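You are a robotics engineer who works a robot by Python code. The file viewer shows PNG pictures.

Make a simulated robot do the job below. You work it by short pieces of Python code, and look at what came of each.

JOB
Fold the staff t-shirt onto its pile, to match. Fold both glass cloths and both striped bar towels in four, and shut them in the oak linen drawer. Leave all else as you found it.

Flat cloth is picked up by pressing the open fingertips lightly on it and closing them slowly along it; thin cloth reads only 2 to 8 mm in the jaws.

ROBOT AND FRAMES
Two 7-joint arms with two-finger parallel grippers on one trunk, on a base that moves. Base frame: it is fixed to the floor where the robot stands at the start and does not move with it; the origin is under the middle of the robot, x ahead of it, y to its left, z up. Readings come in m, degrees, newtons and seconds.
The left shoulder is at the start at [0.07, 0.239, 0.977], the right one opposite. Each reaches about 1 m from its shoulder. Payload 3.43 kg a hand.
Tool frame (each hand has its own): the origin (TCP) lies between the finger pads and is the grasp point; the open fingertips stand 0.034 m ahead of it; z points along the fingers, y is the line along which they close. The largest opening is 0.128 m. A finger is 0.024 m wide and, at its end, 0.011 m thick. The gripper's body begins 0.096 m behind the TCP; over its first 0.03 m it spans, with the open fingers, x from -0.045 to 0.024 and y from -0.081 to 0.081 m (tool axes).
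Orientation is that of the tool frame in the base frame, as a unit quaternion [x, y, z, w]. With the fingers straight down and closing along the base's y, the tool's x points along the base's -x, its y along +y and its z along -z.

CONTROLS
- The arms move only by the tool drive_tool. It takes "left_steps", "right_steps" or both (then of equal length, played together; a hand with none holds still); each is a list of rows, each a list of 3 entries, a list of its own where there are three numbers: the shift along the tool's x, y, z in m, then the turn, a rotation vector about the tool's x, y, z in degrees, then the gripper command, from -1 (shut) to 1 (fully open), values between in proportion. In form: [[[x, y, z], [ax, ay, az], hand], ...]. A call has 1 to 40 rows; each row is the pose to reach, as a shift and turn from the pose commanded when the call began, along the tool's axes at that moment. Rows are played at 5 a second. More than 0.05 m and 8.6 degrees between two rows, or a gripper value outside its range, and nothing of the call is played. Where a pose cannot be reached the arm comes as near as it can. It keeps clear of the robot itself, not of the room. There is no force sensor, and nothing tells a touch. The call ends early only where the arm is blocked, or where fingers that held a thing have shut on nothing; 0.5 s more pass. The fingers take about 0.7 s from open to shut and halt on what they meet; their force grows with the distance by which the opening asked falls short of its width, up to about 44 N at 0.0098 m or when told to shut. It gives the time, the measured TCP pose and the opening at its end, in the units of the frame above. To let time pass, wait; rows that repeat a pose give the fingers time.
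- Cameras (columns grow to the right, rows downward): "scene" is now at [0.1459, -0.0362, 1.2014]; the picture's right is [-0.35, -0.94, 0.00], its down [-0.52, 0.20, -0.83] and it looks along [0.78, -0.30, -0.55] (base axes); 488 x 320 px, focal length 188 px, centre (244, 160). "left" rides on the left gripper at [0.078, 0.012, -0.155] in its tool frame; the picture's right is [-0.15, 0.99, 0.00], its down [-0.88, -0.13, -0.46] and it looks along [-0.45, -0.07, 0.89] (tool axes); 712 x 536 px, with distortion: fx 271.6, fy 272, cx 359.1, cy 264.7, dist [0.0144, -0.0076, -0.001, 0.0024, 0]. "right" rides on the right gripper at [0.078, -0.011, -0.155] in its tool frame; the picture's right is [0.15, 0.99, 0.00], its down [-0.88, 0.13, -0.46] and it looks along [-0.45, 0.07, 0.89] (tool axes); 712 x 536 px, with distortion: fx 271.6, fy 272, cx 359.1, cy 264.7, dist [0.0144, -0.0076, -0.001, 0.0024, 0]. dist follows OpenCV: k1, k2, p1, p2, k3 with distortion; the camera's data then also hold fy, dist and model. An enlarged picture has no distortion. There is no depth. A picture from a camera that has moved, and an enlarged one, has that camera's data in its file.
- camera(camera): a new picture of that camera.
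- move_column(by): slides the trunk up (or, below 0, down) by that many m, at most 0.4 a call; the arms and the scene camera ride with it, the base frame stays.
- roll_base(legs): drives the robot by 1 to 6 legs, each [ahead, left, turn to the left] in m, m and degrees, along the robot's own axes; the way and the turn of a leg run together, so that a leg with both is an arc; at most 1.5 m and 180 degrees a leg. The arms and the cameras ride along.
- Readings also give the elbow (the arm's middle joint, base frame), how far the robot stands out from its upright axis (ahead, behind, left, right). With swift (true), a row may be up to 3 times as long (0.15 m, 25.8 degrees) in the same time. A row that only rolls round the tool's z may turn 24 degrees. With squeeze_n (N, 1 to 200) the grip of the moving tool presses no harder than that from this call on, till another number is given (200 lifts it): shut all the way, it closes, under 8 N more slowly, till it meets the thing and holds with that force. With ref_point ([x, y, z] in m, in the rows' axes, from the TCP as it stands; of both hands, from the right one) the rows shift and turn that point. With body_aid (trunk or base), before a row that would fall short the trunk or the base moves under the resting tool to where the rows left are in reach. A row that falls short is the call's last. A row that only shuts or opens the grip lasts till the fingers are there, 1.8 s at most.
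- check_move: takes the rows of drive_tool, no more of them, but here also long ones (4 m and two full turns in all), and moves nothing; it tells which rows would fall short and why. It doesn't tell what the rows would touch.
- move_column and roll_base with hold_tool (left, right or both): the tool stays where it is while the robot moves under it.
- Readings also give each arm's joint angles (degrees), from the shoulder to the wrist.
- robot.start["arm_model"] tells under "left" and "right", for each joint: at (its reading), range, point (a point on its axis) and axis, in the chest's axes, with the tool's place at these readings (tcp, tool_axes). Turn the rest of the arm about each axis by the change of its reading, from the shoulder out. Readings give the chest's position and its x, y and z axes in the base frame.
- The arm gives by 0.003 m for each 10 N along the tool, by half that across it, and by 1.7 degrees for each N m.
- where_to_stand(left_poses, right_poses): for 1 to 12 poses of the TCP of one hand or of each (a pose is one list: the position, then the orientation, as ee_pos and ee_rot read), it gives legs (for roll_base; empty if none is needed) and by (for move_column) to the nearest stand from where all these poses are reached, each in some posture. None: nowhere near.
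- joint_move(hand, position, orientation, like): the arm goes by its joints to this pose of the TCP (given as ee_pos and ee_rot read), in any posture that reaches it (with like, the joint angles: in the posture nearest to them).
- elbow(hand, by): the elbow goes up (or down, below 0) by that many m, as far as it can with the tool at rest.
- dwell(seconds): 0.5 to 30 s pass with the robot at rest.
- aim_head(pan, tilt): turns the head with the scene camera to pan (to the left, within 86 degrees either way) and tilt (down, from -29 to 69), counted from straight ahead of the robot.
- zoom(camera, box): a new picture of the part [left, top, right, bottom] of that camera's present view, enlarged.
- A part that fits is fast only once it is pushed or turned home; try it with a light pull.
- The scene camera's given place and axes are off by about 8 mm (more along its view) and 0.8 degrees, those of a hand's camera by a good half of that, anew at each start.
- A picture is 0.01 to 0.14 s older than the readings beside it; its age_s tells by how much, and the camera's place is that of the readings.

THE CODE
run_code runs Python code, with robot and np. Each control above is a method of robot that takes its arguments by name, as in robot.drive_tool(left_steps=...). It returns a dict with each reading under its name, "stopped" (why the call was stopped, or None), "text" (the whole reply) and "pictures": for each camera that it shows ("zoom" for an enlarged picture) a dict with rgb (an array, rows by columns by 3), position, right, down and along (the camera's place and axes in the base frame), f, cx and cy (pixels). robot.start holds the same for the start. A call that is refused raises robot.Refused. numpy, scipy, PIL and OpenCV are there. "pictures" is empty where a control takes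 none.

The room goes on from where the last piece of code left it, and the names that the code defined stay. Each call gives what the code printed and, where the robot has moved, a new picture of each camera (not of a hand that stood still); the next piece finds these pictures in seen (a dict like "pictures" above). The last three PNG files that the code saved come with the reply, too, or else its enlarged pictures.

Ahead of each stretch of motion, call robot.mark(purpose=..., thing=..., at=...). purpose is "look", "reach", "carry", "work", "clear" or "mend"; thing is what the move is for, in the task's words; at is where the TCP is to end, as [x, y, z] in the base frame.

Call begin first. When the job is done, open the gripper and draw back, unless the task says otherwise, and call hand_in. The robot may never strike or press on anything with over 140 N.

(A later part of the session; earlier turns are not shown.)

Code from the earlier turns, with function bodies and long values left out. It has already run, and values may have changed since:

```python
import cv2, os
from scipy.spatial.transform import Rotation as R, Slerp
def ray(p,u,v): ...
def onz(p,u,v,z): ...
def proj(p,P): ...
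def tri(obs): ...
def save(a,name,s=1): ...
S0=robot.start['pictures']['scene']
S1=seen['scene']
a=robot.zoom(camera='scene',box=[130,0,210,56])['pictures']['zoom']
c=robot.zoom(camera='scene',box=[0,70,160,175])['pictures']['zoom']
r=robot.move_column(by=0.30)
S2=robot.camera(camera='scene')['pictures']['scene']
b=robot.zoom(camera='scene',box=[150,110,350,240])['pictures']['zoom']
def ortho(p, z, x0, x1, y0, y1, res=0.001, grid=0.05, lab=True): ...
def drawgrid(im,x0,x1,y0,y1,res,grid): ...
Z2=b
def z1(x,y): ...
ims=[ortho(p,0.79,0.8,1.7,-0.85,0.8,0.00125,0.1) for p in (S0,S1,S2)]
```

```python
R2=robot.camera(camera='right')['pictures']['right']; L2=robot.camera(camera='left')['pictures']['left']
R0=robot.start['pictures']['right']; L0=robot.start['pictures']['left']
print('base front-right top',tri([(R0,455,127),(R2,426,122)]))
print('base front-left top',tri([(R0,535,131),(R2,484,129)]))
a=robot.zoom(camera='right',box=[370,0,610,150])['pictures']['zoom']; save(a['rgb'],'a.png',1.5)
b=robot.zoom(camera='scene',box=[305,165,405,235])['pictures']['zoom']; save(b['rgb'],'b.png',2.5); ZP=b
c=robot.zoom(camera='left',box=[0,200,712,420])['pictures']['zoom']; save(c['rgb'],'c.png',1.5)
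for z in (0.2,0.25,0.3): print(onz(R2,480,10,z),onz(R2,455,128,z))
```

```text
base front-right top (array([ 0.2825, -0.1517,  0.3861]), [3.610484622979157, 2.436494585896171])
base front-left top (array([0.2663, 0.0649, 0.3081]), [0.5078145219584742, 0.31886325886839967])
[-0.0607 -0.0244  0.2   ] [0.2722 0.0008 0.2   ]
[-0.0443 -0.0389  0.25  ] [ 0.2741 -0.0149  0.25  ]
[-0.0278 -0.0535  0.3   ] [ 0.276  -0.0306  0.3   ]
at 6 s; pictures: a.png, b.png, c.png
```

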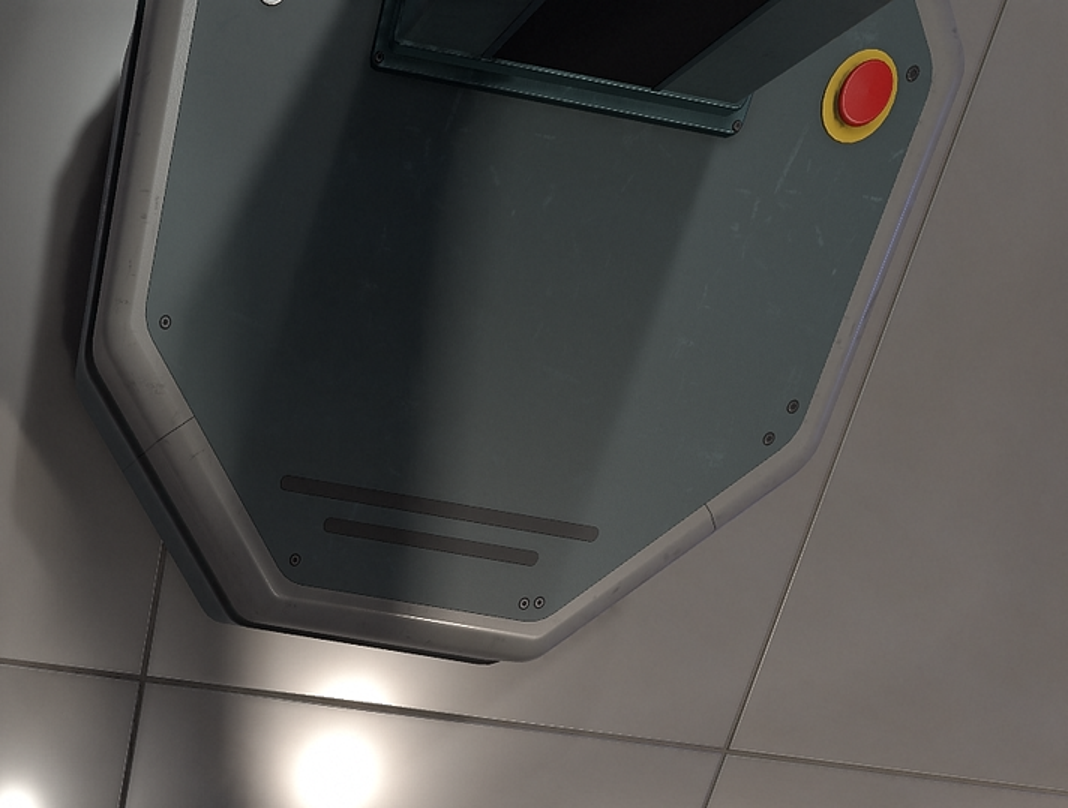

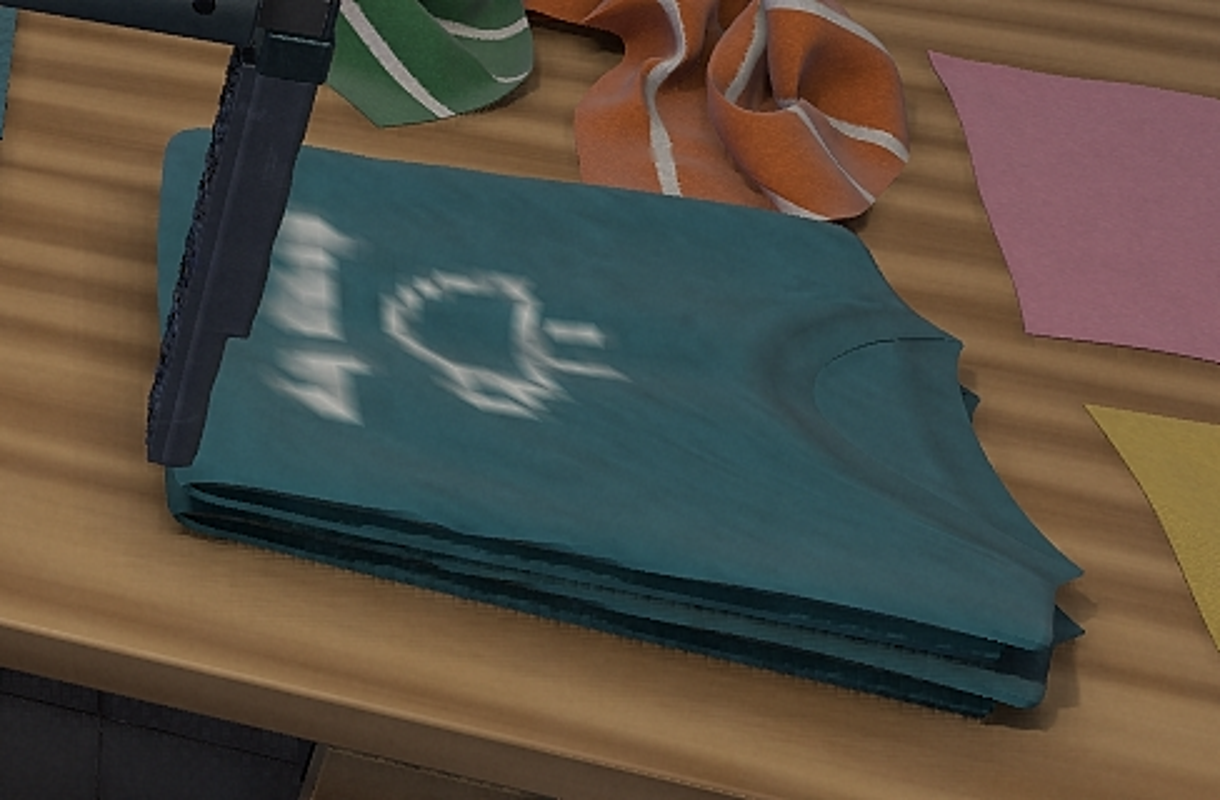

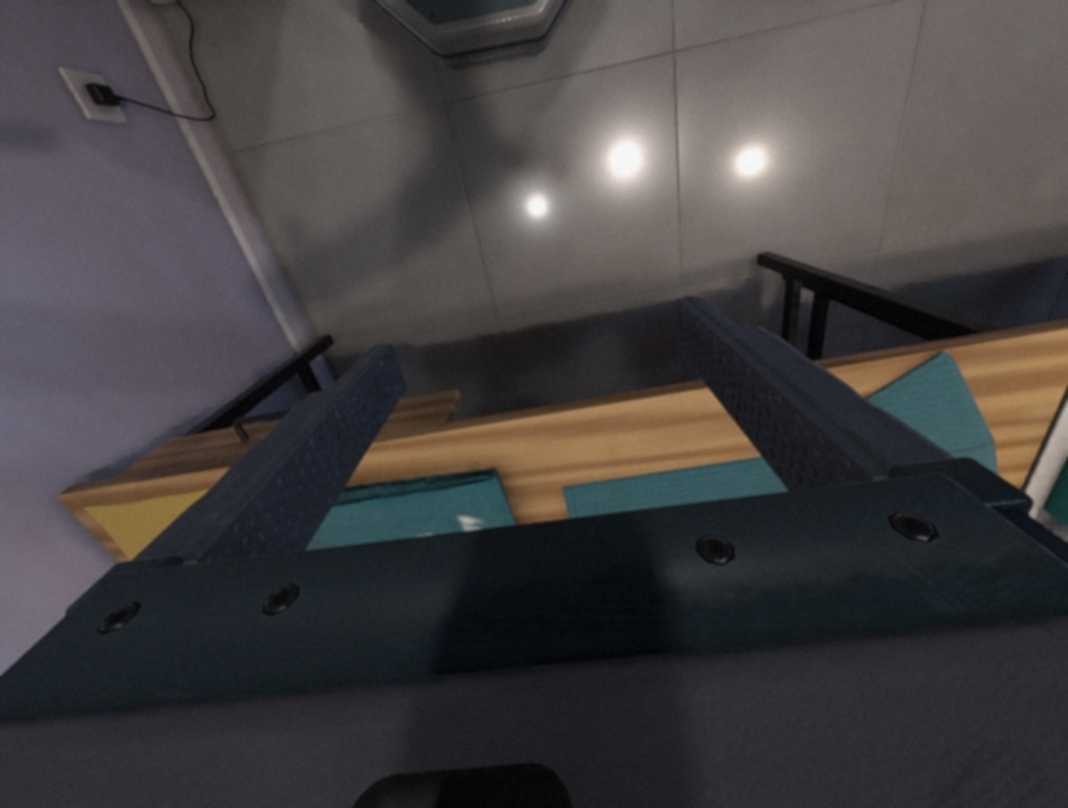

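```python
from scipy.interpolate import PchipInterpolator, CubicSpline
HANDS=('left','right')
last=r
DOWN=R.from_quat([0,1,0,0])
def ori(yaw=0,tilt=0,side=0):
    # yaw about base z; tilt>0: fingers lean toward the (yawed) +x; side>0: fingers lean toward (yawed) +y
    return R.from_euler('z',yaw,degrees=True)*R.from_euler('x',side,degrees=True)*R.from_euler('y',-tilt,degrees=True)*DOWN
def G(w): return float(np.clip(2*w/0.128-1,-1,1))
def meas(h,r_=None):
    r_=r_ or last
    return np.array(r_[h+'_ee_pos'],float),R.from_quat(r_[h+'_ee_rot'])
cmd={h:[*meas(h),0.128] for h in HANDS}
TIP=0.034
def tcp_from_tip(tip,rot): return np.array(tip,float)-rot.apply([0,0,TIP])
def tip_of(pos,rot): return np.array(pos)+rot.apply([0,0,TIP])
def rows_of(h,poses,base=None):
    p0,r0=(base or cmd[h])[:2]; out=[]
    for p,rot,w in poses:
        out.append([[float(x) for x in r0.inv().apply(np.array(p)-p0)],[float(x) for x in (r0.inv()*rot).as_rotvec(degrees=True)],G(w)])
    return out
def status(r_=None):
    r_=r_ or last
    for h in HANDS:
        p,q=meas(h,r_)
        print(h,'tip',tip_of(p,q),'meas-cmd mm',np.round((p-cmd[h][0])*1000,1),'rot err %.1f'%np.degrees((q*cmd[h][1].inv()).magnitude()),'w',r_[h+'_gripper_width'],'J',r_[h+'_joint angles'],'elb',r_[h+'_elbow'])
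    print('t',r_['time'],'base',r_['robot x, y, heading'],'chest',r_['chest position'],'stopped',r_['stopped'])
def play(L=None,Rr=None,**kw):
    global last
    P={'left':L,'right':Rr}; P={h:v for h,v in P.items() if v}
    n=len(next(iter(P.values())))
    k=int(np.ceil(n/40)); cuts=np.linspace(0,n,k+1).round().astype(int)
    for a_,b_ in zip(cuts[:-1],cuts[1:]):
        args={h+'_steps':rows_of(h,v[a_:b_]) for h,v in P.items()}
        last=robot.drive_tool(**args,**kw)
        if last['stopped']:
            print('STOPPED',last['stopped']); print(last['text'])
            for h,v in P.items(): cmd[h]=[*meas(h),v[b_-1][2]]
            return False
        for h,v in P.items(): cmd[h]=[np.array(v[b_-1][0],float),v[b_-1][1],v[b_-1][2]]
    return True
def smooth(keys,v=0.04,w=7.0,ease=True,nmin=2,start=None):
    """keys: {hand:[(tip,rot,width),...]} (same count), from the commanded pose on. Returns dense TCP rows."""
    K={}
    for h,ks in keys.items():
        c=(start or cmd)[h]
        K[h]=[(tip_of(c[0],c[1]),c[1],c[2])]+[(np.array(p,float),q,g) for p,q,g in ks]
    m=len(next(iter(K.values())))
    cost=[max(max(np.linalg.norm(K[h][i+1][0]-K[h][i][0])/v,np.degrees((K[h][i+1][1]*K[h][i][1].inv()).magnitude())/w,1e-3) for h in K) for i in range(m-1)]
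    s=np.r_[0,np.cumsum(cost)]
    F={h:(PchipInterpolator(s,np.array([k[0] for k in K[h]])),Slerp(s,R.concatenate([k[1] for k in K[h]])),np.array([k[2] for k in K[h]])) for h in K}
    n=max(nmin,int(np.ceil(s[-1]))+(2 if ease else 0))
    while True:
        t=np.arange(1,n+1)/n
        if ease:
            e=min(0.4,2.0/n); vv=np.minimum(1,np.minimum((np.arange(n)+0.5)/n,1-(np.arange(n)+0.5)/n)/e+0.1); t=np.cumsum(vv)/vv.sum()
        t=np.clip(t*s[-1],0,s[-1]); out={}; ok=True
        for h in K:
            fp,fr,g=F[h]; rs=fr(t); ps=fp(t); gs=np.interp(t,s,g)
            out[h]=[(tcp_from_tip(ps[i],rs[i]),rs[i],float(gs[i])) for i in range(n)]
            prev=(start or cmd)[h]
            for row in out[h]:
                if np.linalg.norm(row[0]-prev[0])>min(0.049,v*1.3) or np.degrees((row[1]*prev[1].inv()).magnitude())>8.4: ok=False
                prev=row
        if ok: return out
        n+=1
def move(left=None,right=None,v=0.04,w=7.0,ease=True,nmin=2,**kw):
    keys={h:k for h,k in (('left',left),('right',right)) if k}
    o=smooth(keys,v,w,ease,nmin)
    return play(o.get('left'),o.get('right'),**kw)
def check(left=None,right=None,shift=(0,0,0),v=0.045):
    keys={h:[(np.array(p)-np.array(shift),q,g) for p,q,g in k] for h,k in (('left',left),('right',right)) if k}
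    args={h+'_steps':rows_of(h,[(tcp_from_tip(p,q),q,g) for p,q,g in k]) for h,k in keys.items()}
    t=robot.check_move(**args)['text']; print(t); return t
def body(fn,**kw):
    global last
    off={h:(meas(h)[1].inv().apply(cmd[h][0]-meas(h)[0]),meas(h)[1].inv()*cmd[h][1]) for h in HANDS}
    last=fn(**kw)
    for h in HANDS:
        p,q=meas(h); cmd[h][0]=p+q.apply(off[h][0]); cmd[h][1]=q*off[h][1]
    if last['stopped']: print('STOPPED',last['stopped'],last['text'])
def goto_base(x,y,hd=0,**kw):
    bx,by,bh=last['robot x, y, heading']; d=R.from_euler('z',-bh,degrees=True).apply([x-bx,y-by,0])
    dt=hd-bh
    if abs(dt)>1e-3:
        a_=np.radians(dt); M=np.array([[np.sin(a_),-(1-np.cos(a_))],[1-np.cos(a_),np.sin(a_)]])/a_; d[:2]=np.linalg.solve(M,d[:2])
    body(robot.roll_base,legs=[[float(d[0]),float(d[1]),float(dt)]],**kw)
# own arm model
AM=robot.start['arm_model']
def fk(h,q):
    m=AM[h]; Rm=np.eye(3); t=np.zeros(3); pts=[];axs=[]
    for i in range(7):
        a_=np.array(m['axis'][i]); a_=a_/np.linalg.norm(a_); p=np.array(m['point'][i])
        pts.append(Rm@p+t); axs.append(Rm@a_)
        Ri=R.from_rotvec(a_*np.radians(q[i]-m['at'][i])).as_matrix()
        t=Rm@(p-Ri@p)+t; Rm=Rm@Ri
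    return Rm@np.array(m['tcp'])+t, Rm@np.array(m['tool_axes']).T, np.array(pts),np.array(axs)
def ik(h,pos,rot,q0,chest,hd=0,it=80):
    Rc=R.from_euler('z',hd,degrees=True); P=Rc.inv().apply(np.array(pos)-chest); Rt=(Rc.inv()*rot).as_matrix()
    q=np.array(q0,float); rg=np.array(AM[h]['range']); lo,hi=rg[:,0]+2,rg[:,1]-2
    for k in range(it):
        p,Rm,pts,axs=fk(h,q)
        e=np.r_[P-p,0.3*R.from_matrix(Rt@Rm.T).as_rotvec()]
        if np.linalg.norm(e)<3e-4 and k>3: break
        J=np.vstack([np.cross(axs,p-pts).T,0.3*axs.T])
        mid=(lo+hi)/2; u=(q-mid)/((hi-lo)/2); W=np.diag(1/(1+8*np.abs(u)**8))
        dq=W@J.T@np.linalg.solve(J@W@J.T+1e-4*np.eye(6),e)
        N=np.eye(7)-np.linalg.pinv(J)@J
        dq+=N@(-0.08*u**7) if k<it-15 else 0
        dq=np.degrees(dq); dq*=min(1,12/max(np.abs(dq).max(),1e-9)); q=np.clip(q+dq,lo,hi)
    return q,np.linalg.norm(e),Rc.apply(fk(h,q)[2])+chest
print(fk('left',last['left_joint angles'])[0]+last['chest position'],last['left_ee_pos'])
# pile top: triangulate the two neck points and the tip of the steam line
ZP0=dict(S0); sc=min(488/90,320/50); ZP0.update(f=S0['f']*sc,cx=244+(244-220)*sc,cy=160+(160-125)*sc)
for n_,a_,b_ in [('neck far',(738,182),(962,343)),('neck near',(864,277),(1083,574)),('steam',(497,263),(628,378)),('collar',(643,222),(815,390))]:
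    print(n_,tri([(ZP0,a_[0]/2,a_[1]/2),(ZP,b_[0]/2.5,b_[1]/2.5)]))
print('pink',tri([(ZP0,657/2,44/2),(ZP,930/2.5,51/2.5)]),tri([(ZP0,781/2,177/2),(ZP,1026/2.5,332/2.5)]),'yellow',tri([(ZP0,835/2,204/2),(ZP,1086/2.5,405/2.5)]))
save(ortho(ZP,0.85,0.88,1.3,-0.47,0.0,0.0005,0.05),'a.png')
```

```text
[0.6084 0.0506 1.1553] [0.611, 0.0493, 1.15]
neck far (array([ 1.1589, -0.4175,  0.8234]), [3.2300658205723325, 3.7151696009770285])
neck near (array([ 1.0044, -0.4249,  0.8256]), [3.4366667616152475, 4.177529605111933])
steam (array([ 1.0585, -0.2576,  0.8367]), [4.577353576273332, 4.476849678708267])
collar (array([ 1.0718, -0.3346,  0.8419]), [3.3264564719066487, 3.5609615981289524])
pink (array([ 1.4775, -0.4787,  0.8079]), [3.155364126049608, 3.5912296200255787]) (array([ 1.2053, -0.461 ,  0.8057]), [3.0302145619171585, 3.600941411483419]) yellow (array([ 1.1546, -0.473 ,  0.8053]), [2.894578004186441, 3.5349312404249633])
at 6 s; pictures: a.png
```

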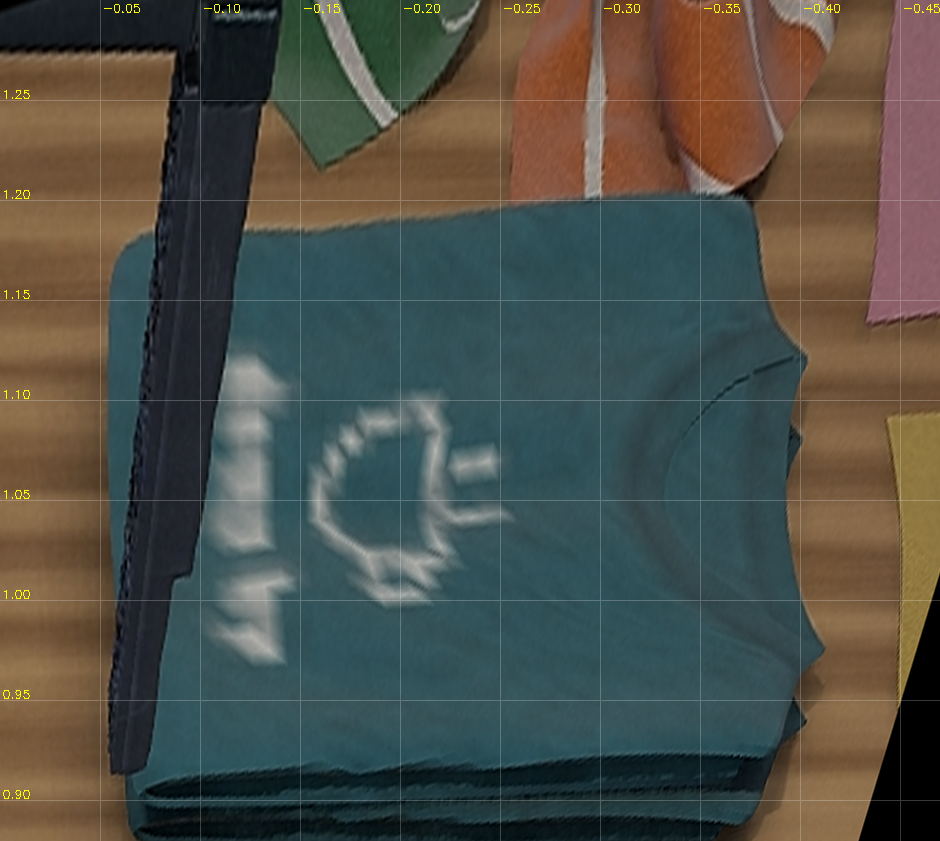

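```python
ZT=0.805
sh=dict(ntip=(300,522),ncuff=(472,498),npit=(472,464),nhem=(908,550),nneck=(304,330),fneck=(366,272),ftip=(572,191),fcuff=(641,227),fpit=(622,240),hemmid=(932,347),tablecorner=(134,487),tablefar=(448,178))
for k,(u,v) in sh.items(): print(k,onz(Z2,u/2.5,v/2.5,ZT)[:2])
def sim(h,keys,base,cz,q0=None,hd=0,verbose=True):
    q=q0 if q0 is not None else last[h+'_joint angles']; out=[]
    chest=np.array([base[0]+0.006,base[1]-0.004,cz])
    for tip,rot in keys:
        q,e,pts=ik(h,tcp_from_tip(tip,rot),rot,q,chest,hd)
        out.append((q,e,pts))
        if verbose: print(h,np.round(tip,3),'err %.3f'%e,np.round(q),'elb',np.round(pts[3],2))
    return out
for bx,cz in ((0.42,1.278),(0.45,1.278)):
    print('--',bx,cz)
    sim('left',[((0.865,0.545,ZT),ori(0,20)),((0.74,0.545,ZT+0.03),ori(0,20)),((0.96,0.545,ZT+0.17),ori(0,10)),((1.19,0.545,ZT+0.01),ori(0,0))],(bx,0.30),cz)
    sim('right',[((0.99,0.06,ZT),ori(0,35)),((0.86,0.06,ZT+0.02),ori(0,35)),((0.96,0.06,ZT+0.08),ori(0,5)),((1.06,0.06,ZT+0.01),ori(0,-25))],(bx,0.30),cz)
```

```text
ntip [0.83   0.5514]
ncuff [0.9154 0.4163]
npit [0.9629 0.4379]
nhem [0.9822 0.0204]
nneck [1.1285 0.7303]
fneck [1.2809 0.732 ]
ftip [1.607  0.5689]
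fcuff [1.5263 0.4375]
fpit [1.4794 0.45  ]
hemmid [1.3407 0.0309]
tablecorner [0.8197 0.7289]
tablefar [1.5882 0.7618]
-- 0.42 1.278
left [0.865 0.545 0.805] err 0.000 [  60.   55. -100.  136.   32.  -79.   90.] elb [0.72 0.87 1.14]
left [0.74  0.545 0.835] err 0.128 [  47.   60. -100.  142.   19.  -94.   96.] elb [0.67 0.89 1.11]
left [0.96  0.545 0.975] err 0.000 [ 79.  52. -82. 124.  74. -90.  71.] elb [0.78 0.85 1.23]
left [1.19  0.545 0.815] err 0.000 [ 72.  22. -83.  49.  77. -79.  27.] elb [0.88 0.67 1.15]
right [0.99  0.06  0.805] err 0.000 [  64.   50. -104.  124. -161.   71.  -87.] elb [ 0.76 -0.25  1.14]
right [0.86  0.06  0.825] err 0.068 [  60.   53. -111.  142. -162.   87.  -77.] elb [ 0.73 -0.27  1.13]
right [0.96  0.06  0.885] err 0.000 [  84.   48. -103.  117. -107.   75. -108.] elb [ 0.8  -0.24  1.24]
right [1.06  0.06  0.815] err 0.000 [  77.   22. -103.   52.  -76.   90. -151.] elb [ 0.89 -0.08  1.18]
-- 0.45 1.278
left [0.865 0.545 0.805] err 0.000 [  59.   56. -102.  140.   29.  -81.   93.] elb [0.75 0.87 1.13]
left [0.74  0.545 0.835] err 0.160 [  43.   61. -102.  142.   13.  -97.   97.] elb [0.68 0.9  1.1 ]
left [0.96  0.545 0.975] err 0.000 [ 77.  54. -80. 130.  74. -92.  75.] elb [0.8  0.86 1.22]
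left [1.19  0.545 0.815] err 0.000 [ 70.  27. -82.  61.  75. -81.  34.] elb [0.9  0.7  1.15]
right [0.99  0.06  0.805] err 0.009 [  56.   52.  -97.  128. -162.   76.  -90.] elb [ 0.76 -0.26  1.12]
right [0.86  0.06  0.825] err 0.104 [  82.   39. -145.  142. -162.   90.  -49.] elb [ 0.86 -0.2   1.2 ]
right [0.96  0.06  0.885] err 0.000 [ 109.   38. -139.  123. -104.   50.  -95.] elb [ 0.86 -0.19  1.37]
right [1.06  0.06  0.815] err 0.000 [  88.   22. -129.   63.  -56.   76. -151.] elb [ 0.93 -0.08  1.25]
at 6 s; pictures: none, as the robot has not moved
```

```python
sim('left',[((0.83,0.545,0.93),ori(0,25)),((0.865,0.545,ZT),ori(0,25)),((0.72,0.545,ZT+0.03),ori(0,25)),((0.94,0.545,ZT+0.17),ori(0,5))],(0.34,0.30),1.378)
sim('right',[((0.95,0.05,0.93),ori(0,25)),((0.995,0.05,ZT),ori(0,25)),((0.86,0.05,ZT+0.02),ori(0,25)),((0.96,0.05,ZT+0.08),ori(0,0))],(0.34,0.30),1.378)
robot.mark(purpose='reach',thing='the staff t-shirt: near sleeve and near hem corner',at=[0.83,0.545,0.96])
body(robot.move_column,by=0.10)
goto_base(0.34,0.30,0)
status()
S3=robot.camera(camera='scene')['pictures']['scene']
L3=robot.camera(camera='left')['pictures']['left']; R3=robot.camera(camera='right')['pictures']['right']
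check(left=[((0.83,0.545,0.93),ori(0,25),0.045),((0.865,0.545,ZT),ori(0,25),0.045),((0.72,0.545,ZT+0.03),ori(0,25),0),((0.94,0.545,ZT+0.17),ori(0,5),0)],
      right=[((0.95,0.05,0.93),ori(0,25),0.045),((0.995,0.05,ZT),ori(0,25),0.045),((0.86,0.05,ZT+0.02),ori(0,25),0),((0.96,0.05,ZT+0.08),ori(0,0),0)])
save(S3['rgb'],'a.png',3)
```

```text
left [0.83  0.545 0.93 ] err 0.000 [ 63.  55. -99. 135.  32. -78.  89.] elb [0.65 0.87 1.25]
left [0.865 0.545 0.805] err 0.000 [  53.   49. -100.  115.   23.  -65.   87.] elb [0.65 0.84 1.19]
left [0.72  0.545 0.835] err 0.000 [  43.   55. -103.  136.    8.  -80.   96.] elb [0.59 0.87 1.18]
left [0.94  0.545 0.975] err 0.000 [ 77.  45. -93. 105.  73. -78.  62.] elb [0.73 0.82 1.3 ]
right [0.95 0.05 0.93] err 0.000 [  74.   48. -104.  115. -137.   66.  -99.] elb [ 0.71 -0.24  1.29]
right [0.995 0.05  0.805] err 0.000 [  64.   40. -105.   94. -143.   53. -102.] elb [ 0.72 -0.19  1.22]
right [0.86  0.05  0.825] err 0.000 [  59.   49. -106.  118. -156.   66.  -89.] elb [ 0.67 -0.25  1.21]
right [0.96  0.05  0.885] err 0.000 [  76.   39. -103.   90. -102.   68. -125.] elb [ 0.75 -0.18  1.29]
left tip [0.9505 0.3468 1.2164] meas-cmd mm [0. 0. 0.] rot err 0.0 w 0.128 J [98.7, 20.6, -85.5, 92.6, 98.5, -97.2, 72.9] elb [0.816, 0.656, 1.443]
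right tip [ 0.7308 -0.0486  1.2522] meas-cmd mm [0. 0. 0.] rot err 0.0 w 0.128 J [119.5, 70.6, -95.6, 134.7, -67.3, 98.7, -114.6] elb [0.559, -0.336, 1.461]
t 10.6 base [0.3404, 0.2966, 0.1] chest [0.3442, 0.2959, 1.3777] stopped None
every row is in reach
at 11 s; pictures: scene, right, left, a.png
```

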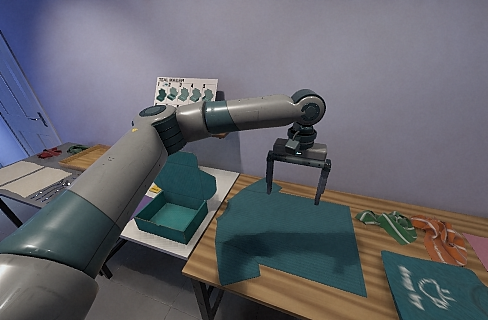

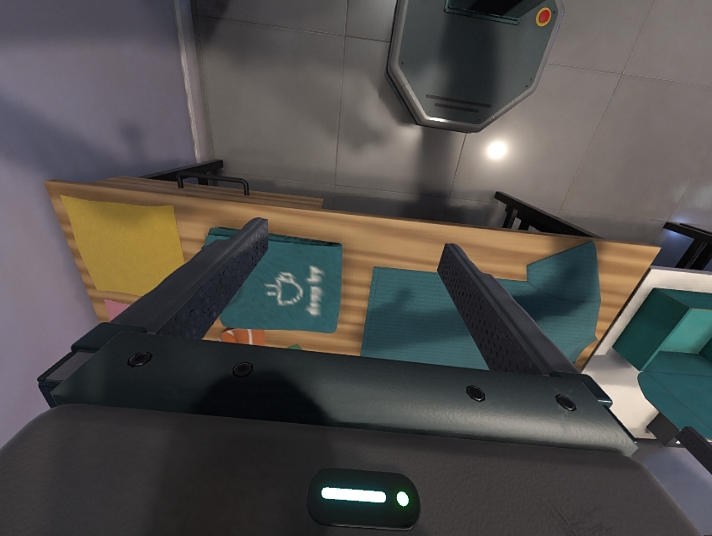

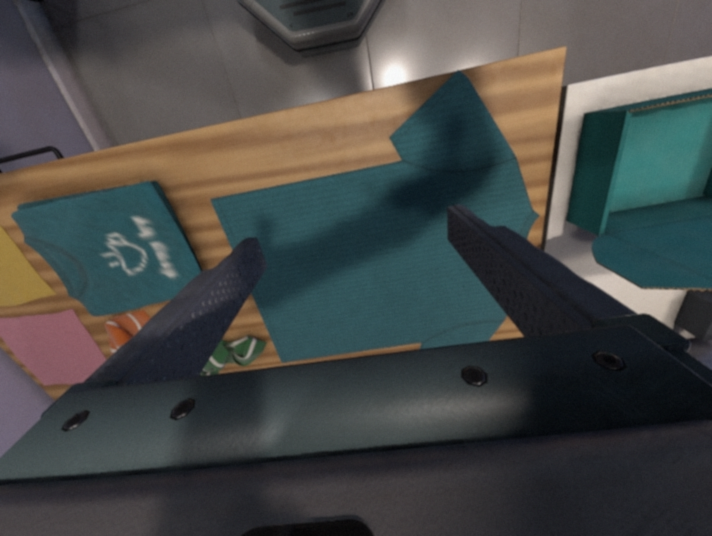

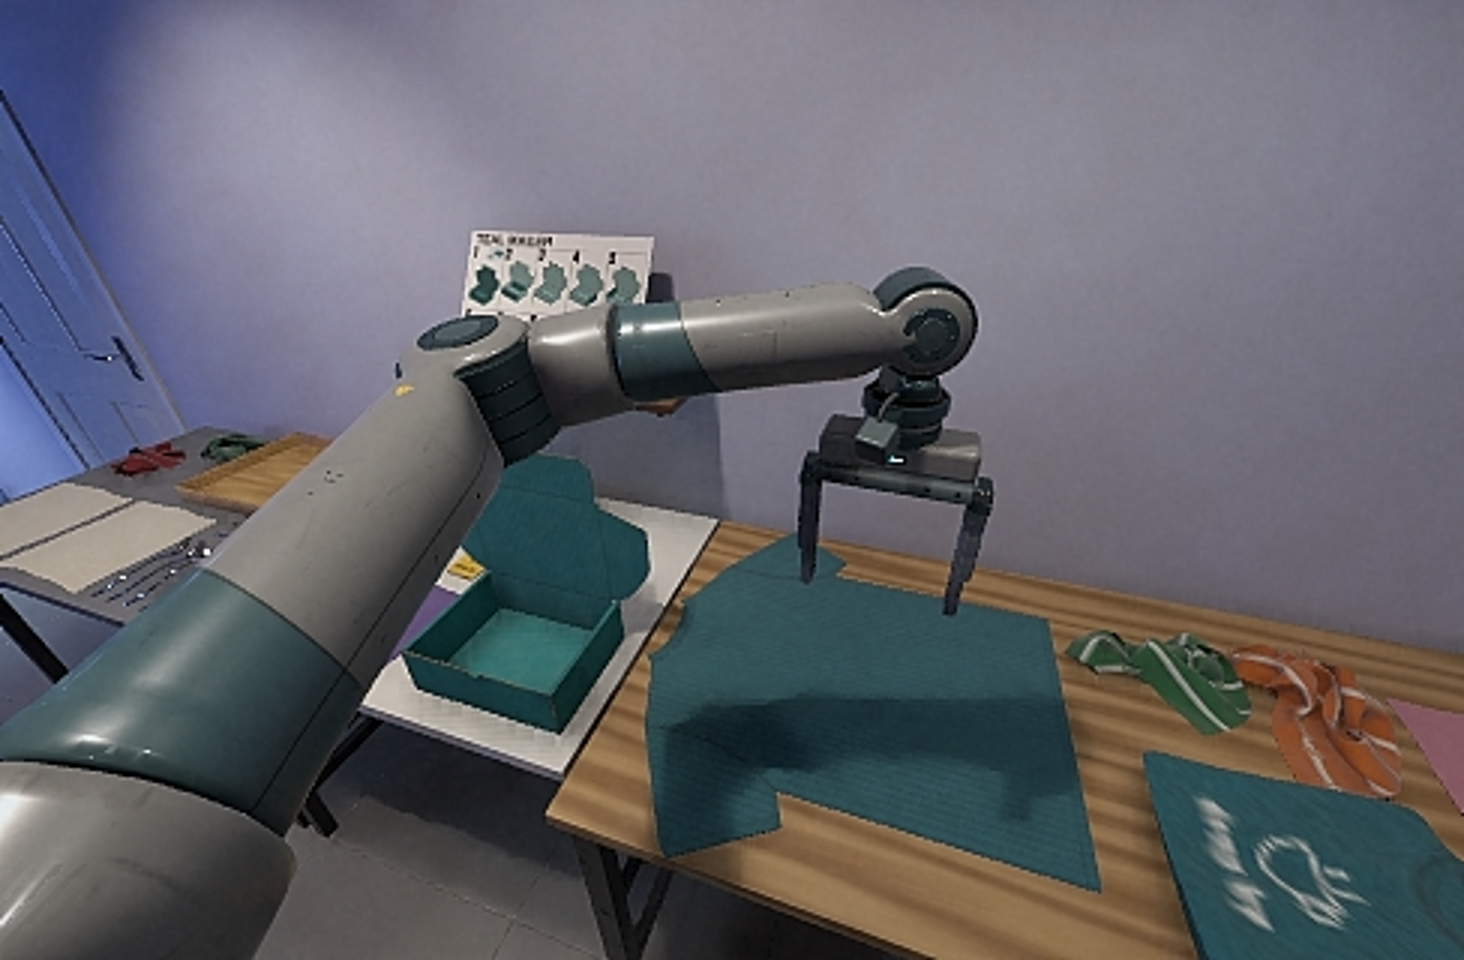

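```python
SIZE={'scene':(488,320),'left':(712,536),'right':(712,536)}
CORR={c:np.zeros(6) for c in SIZE}   # rotation (rad) and shift (m) in camera axes
def corr(p,c=None):
    c=CORR[p['cam']] if c is None else c
    M=np.stack([p['right'],p['down'],p['along']],1); U,_,Vt=np.linalg.svd(M); M=U@Vt
    M2=M@R.from_rotvec(c[:3]).as_matrix(); q=dict(p)
    q.update(right=M2[:,0],down=M2[:,1],along=M2[:,2],position=np.array(p['position'])+M@c[3:]); return q
def pic(cam):
    p=robot.camera(camera=cam)['pictures'][cam]; p['cam']=cam; return p
def zoomp(cam,box):
    p=robot.zoom(camera=cam,box=[int(round(x)) for x in box])['pictures']['zoom']; p['cam']=cam; return p
def tiles(cam,reg,z=None,zoom=3.0):
    z=ZT if z is None else z
    p=pic(cam); W,H=SIZE[cam]; x0,x1,y0,y1=reg
    X,Y=np.meshgrid(np.linspace(x0,x1,30),np.linspace(y0,y1,30)); P=np.stack([X.ravel(),Y.ravel(),np.full(X.size,z)],1)
    c=P-p['position']; dep=c@p['along']; rr=np.hypot(c@p['right'],c@p['down'])/np.maximum(dep,1e-6)
    uv=proj(p,P[(dep>0.01)&(rr<1.9)]); uv=uv[(uv[:,0]>-20)&(uv[:,0]<W+20)&(uv[:,1]>-20)&(uv[:,1]<H+20)]
    out=[p]
    if len(uv)==0: return out
    u0,v0=np.clip(uv.min(0)-4,0,[W,H]); u1,v1=np.clip(uv.max(0)+4,0,[W,H]); tw,th=W/zoom,H/zoom
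    nu=max(1,int(np.ceil((u1-u0-tw*0.1)/(tw*0.9)))); nv=max(1,int(np.ceil((v1-v0-th*0.1)/(th*0.9))))
    for i in range(nu):
        for j in range(nv):
            a_=(u0+u1-tw)/2 if nu==1 else u0+(u1-u0-tw)*i/(nu-1); b_=(v0+v1-th)/2 if nv==1 else v0+(v1-v0-th)*j/(nv-1)
            a_=np.clip(a_,0,W-tw); b_=np.clip(b_,0,H-th)
            out.append(zoomp(cam,[a_,b_,a_+tw,b_+th]))
    return out
def top(T,reg,z=None,res=0.001,grid=0.05,raw=False,gain=1.0):
    z=ZT if z is None else z
    x0,x1,y0,y1=reg; xs=x1-res*np.arange(int(round((x1-x0)/res))); ys=y1-res*np.arange(int(round((y1-y0)/res)))
    Y,X=np.meshgrid(ys,xs); P=np.stack([X.ravel(),Y.ravel(),np.full(X.size,z)],1); im=np.zeros(X.shape+(3,),np.uint8)
    for p in T:
        p=p if raw else corr(p)
        c=P-p['position']; dep=c@p['along']; rr=np.hypot(c@p['right'],c@p['down'])/np.maximum(dep,1e-6)
        uv=proj(p,P)-0.5; H,W=p['rgb'].shape[:2]
        ok=((dep>0.01)&(rr<1.9)&(uv[:,0]>=1)&(uv[:,0]<W-2)&(uv[:,1]>=1)&(uv[:,1]<H-2)).reshape(X.shape)
        uv=np.clip(uv,-10,2000).reshape(X.shape+(2,)).astype(np.float32)
        a_=cv2.remap(np.ascontiguousarray(p['rgb']).astype(np.uint8),uv[...,0],uv[...,1],cv2.INTER_CUBIC); im[ok]=a_[ok]
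    if gain!=1: im=np.clip(im*float(gain),0,255).astype(np.uint8)
    return drawgrid(im,x0,x1,y0,y1,res,grid) if grid else im
REG=(0.78,1.66,-0.8,0.8)
T3={c:tiles(c,REG,zoom=3 if c=='scene' else 2) for c in SIZE}
for c,n_ in zip(SIZE,'abc'): save(top(T3[c],REG,res=0.00115,grid=0.1,gain=1.3),n_+'.png')
```

```text
at 11 s; pictures: a.png, b.png, c.png
```

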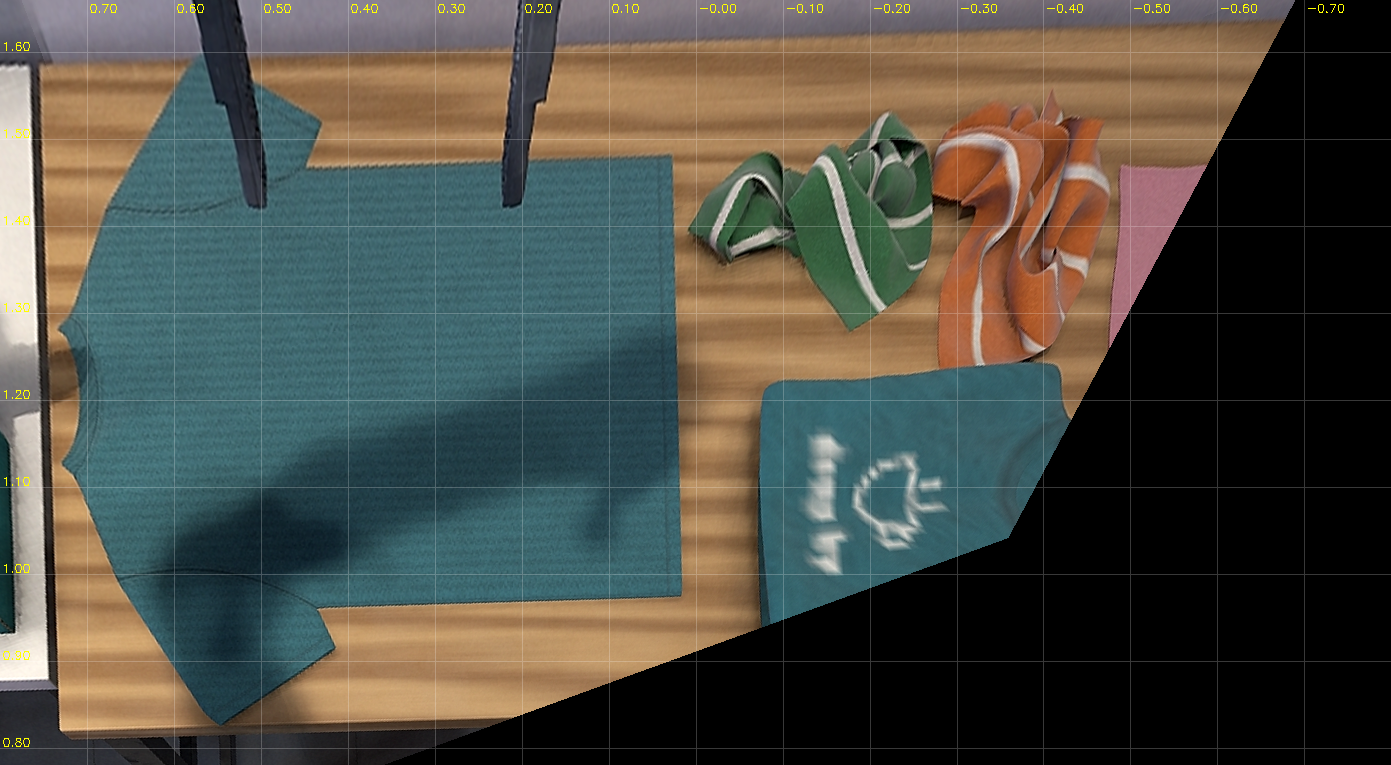

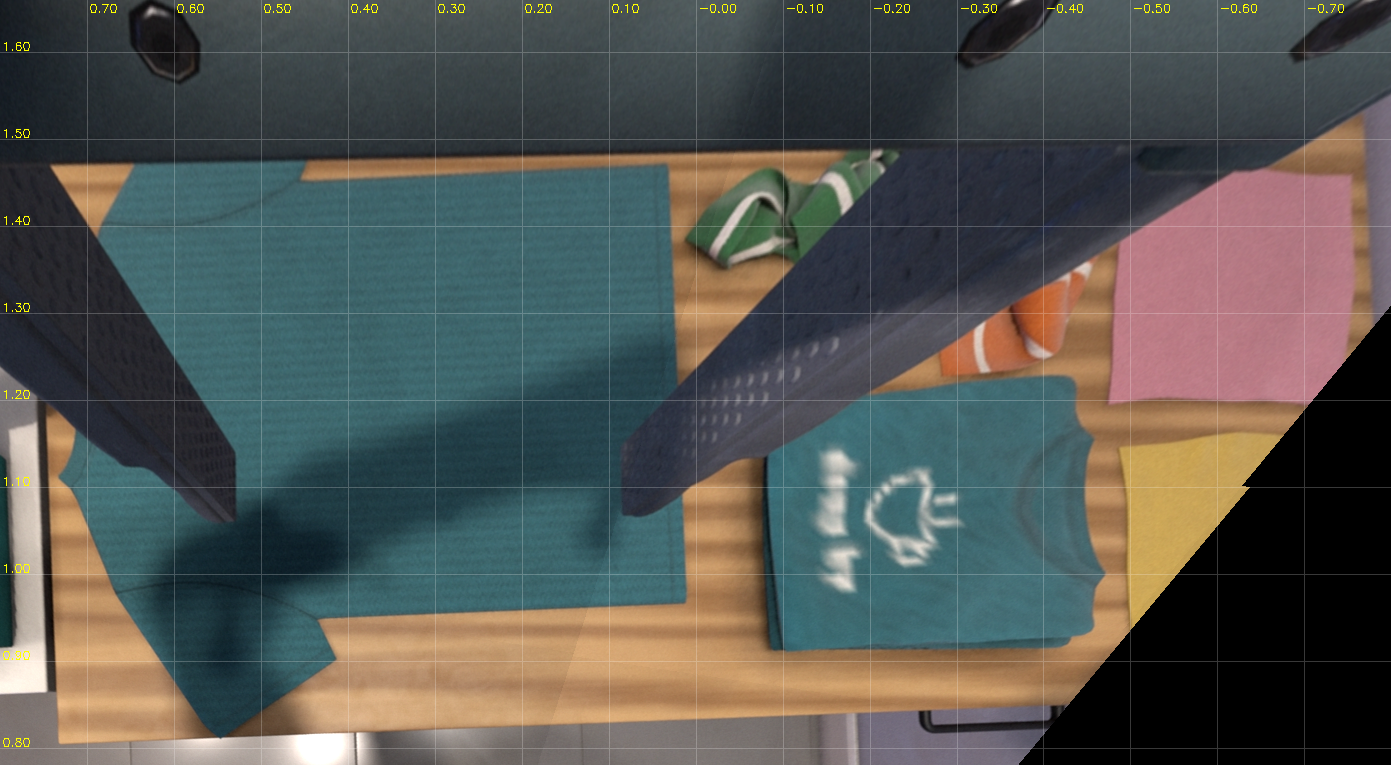

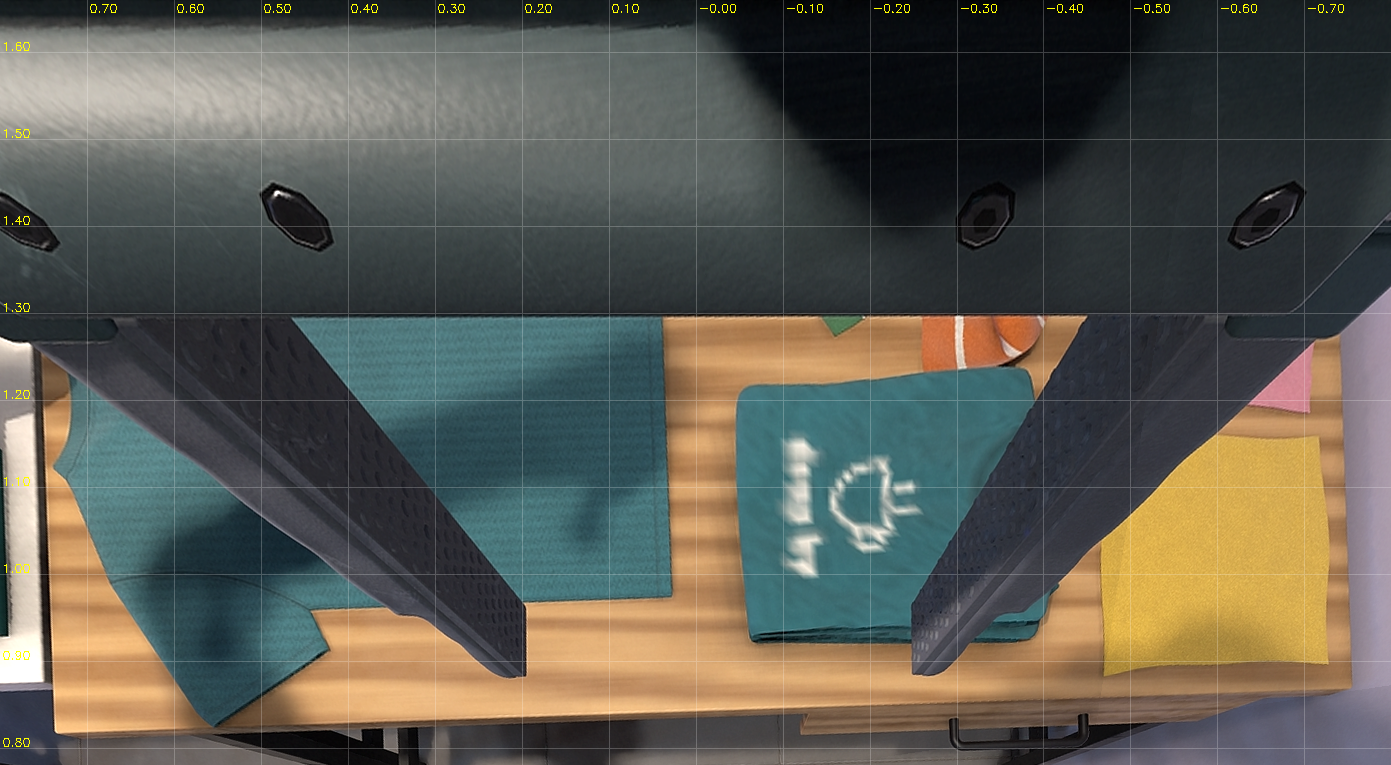

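```python
OBS=[]  # (name, camera dict, u, v)
def addobs(T,reg,res,z,pts,raw=False):
    p=T[0]; pc=p if raw else corr(p)
    for k,(c_,r_) in pts.items():
        P=[reg[1]-r_*res,reg[3]-c_*res,z]; u,v=proj(pc,P)[0]
        OBS.append((k,{kk:vv for kk,vv in p.items() if kk!='rgb'},u,v))
addobs(T3['scene'],REG,0.00115,ZT,dict(ntip=(221,724),ncuff=(335,648),npit=(317,607),nhem=(682,596),fhem=(672,155),fpit=(305,169),nneck=(63,464),nsh=(120,578),fsh=(107,209),gtip=(851,330),pinkfl=(1121,166),steam=(947,507),tcorner=(59,730)))
addobs(T3['left'],REG,0.00115,ZT,dict(ntip=(220,738),ncuff=(337,659),npit=(318,618),nhem=(686,602),fhem=(668,164),fpit=(301,181),nneck=(58,477),nsh=(116,593),steam=(964,523),tcorner=(59,743),pinknl=(1109,404),yelfl=(1119,448)))
addobs(T3['right'],REG,0.00115,ZT,dict(ntip=(214,726),ncuff=(330,649),npit=(312,609),nhem=(672,596),nneck=(53,467),nsh=(112,581),gtip=(835,336),steam=(921,509),tcorner=(56,733),yelnl=(1105,675)))
robot.mark(purpose='reach',thing='the staff t-shirt: near sleeve and near hem corner',at=[0.85,0.54,0.84])
move(left=[((0.835,0.535,0.89),ori(1.5,25),0.05)],right=[((0.965,0.055,0.89),ori(1.5,25),0.05)])
body(robot.aim_head,pan=-3,tilt=52)
status()
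T4={c:tiles(c,REG,zoom=3 if c=='scene' else 1.01) for c in SIZE}
save(top(T4['scene'],REG,res=0.00115,grid=0.1,gain=1.3),'a.png')
RL=(0.78,1.15,0.33,0.78); RR=(0.8,1.25,-0.3,0.25)
save(top(T4['left'],RL,res=0.0005,gain=1.3),'b.png'); save(top(T4['right'],RR,res=0.0005,gain=1.3),'c.png')
```

```text
left tip [0.834  0.5352 0.8904] meas-cmd mm [-0.9  0.3  0.4] rot err 0.1 w 0.0494 J [65.9, 50.9, -107.5, 130.2, 27.6, -74.9, 95.7] elb [0.673, 0.849, 1.248]
right tip [0.964  0.0551 0.8916] meas-cmd mm [-1.1  0.1  1.6] rot err 0.3 w 0.0497 J [75.4, 45.1, -109.6, 109.9, -139.2, 60.0, -97.4] elb [0.718, -0.225, 1.285]
t 16.0 base [0.3403, 0.2965, 0.1] chest [0.343, 0.297, 1.3767] stopped None
at 16 s; pictures: scene, right, left, a.png, b.png, c.png
```

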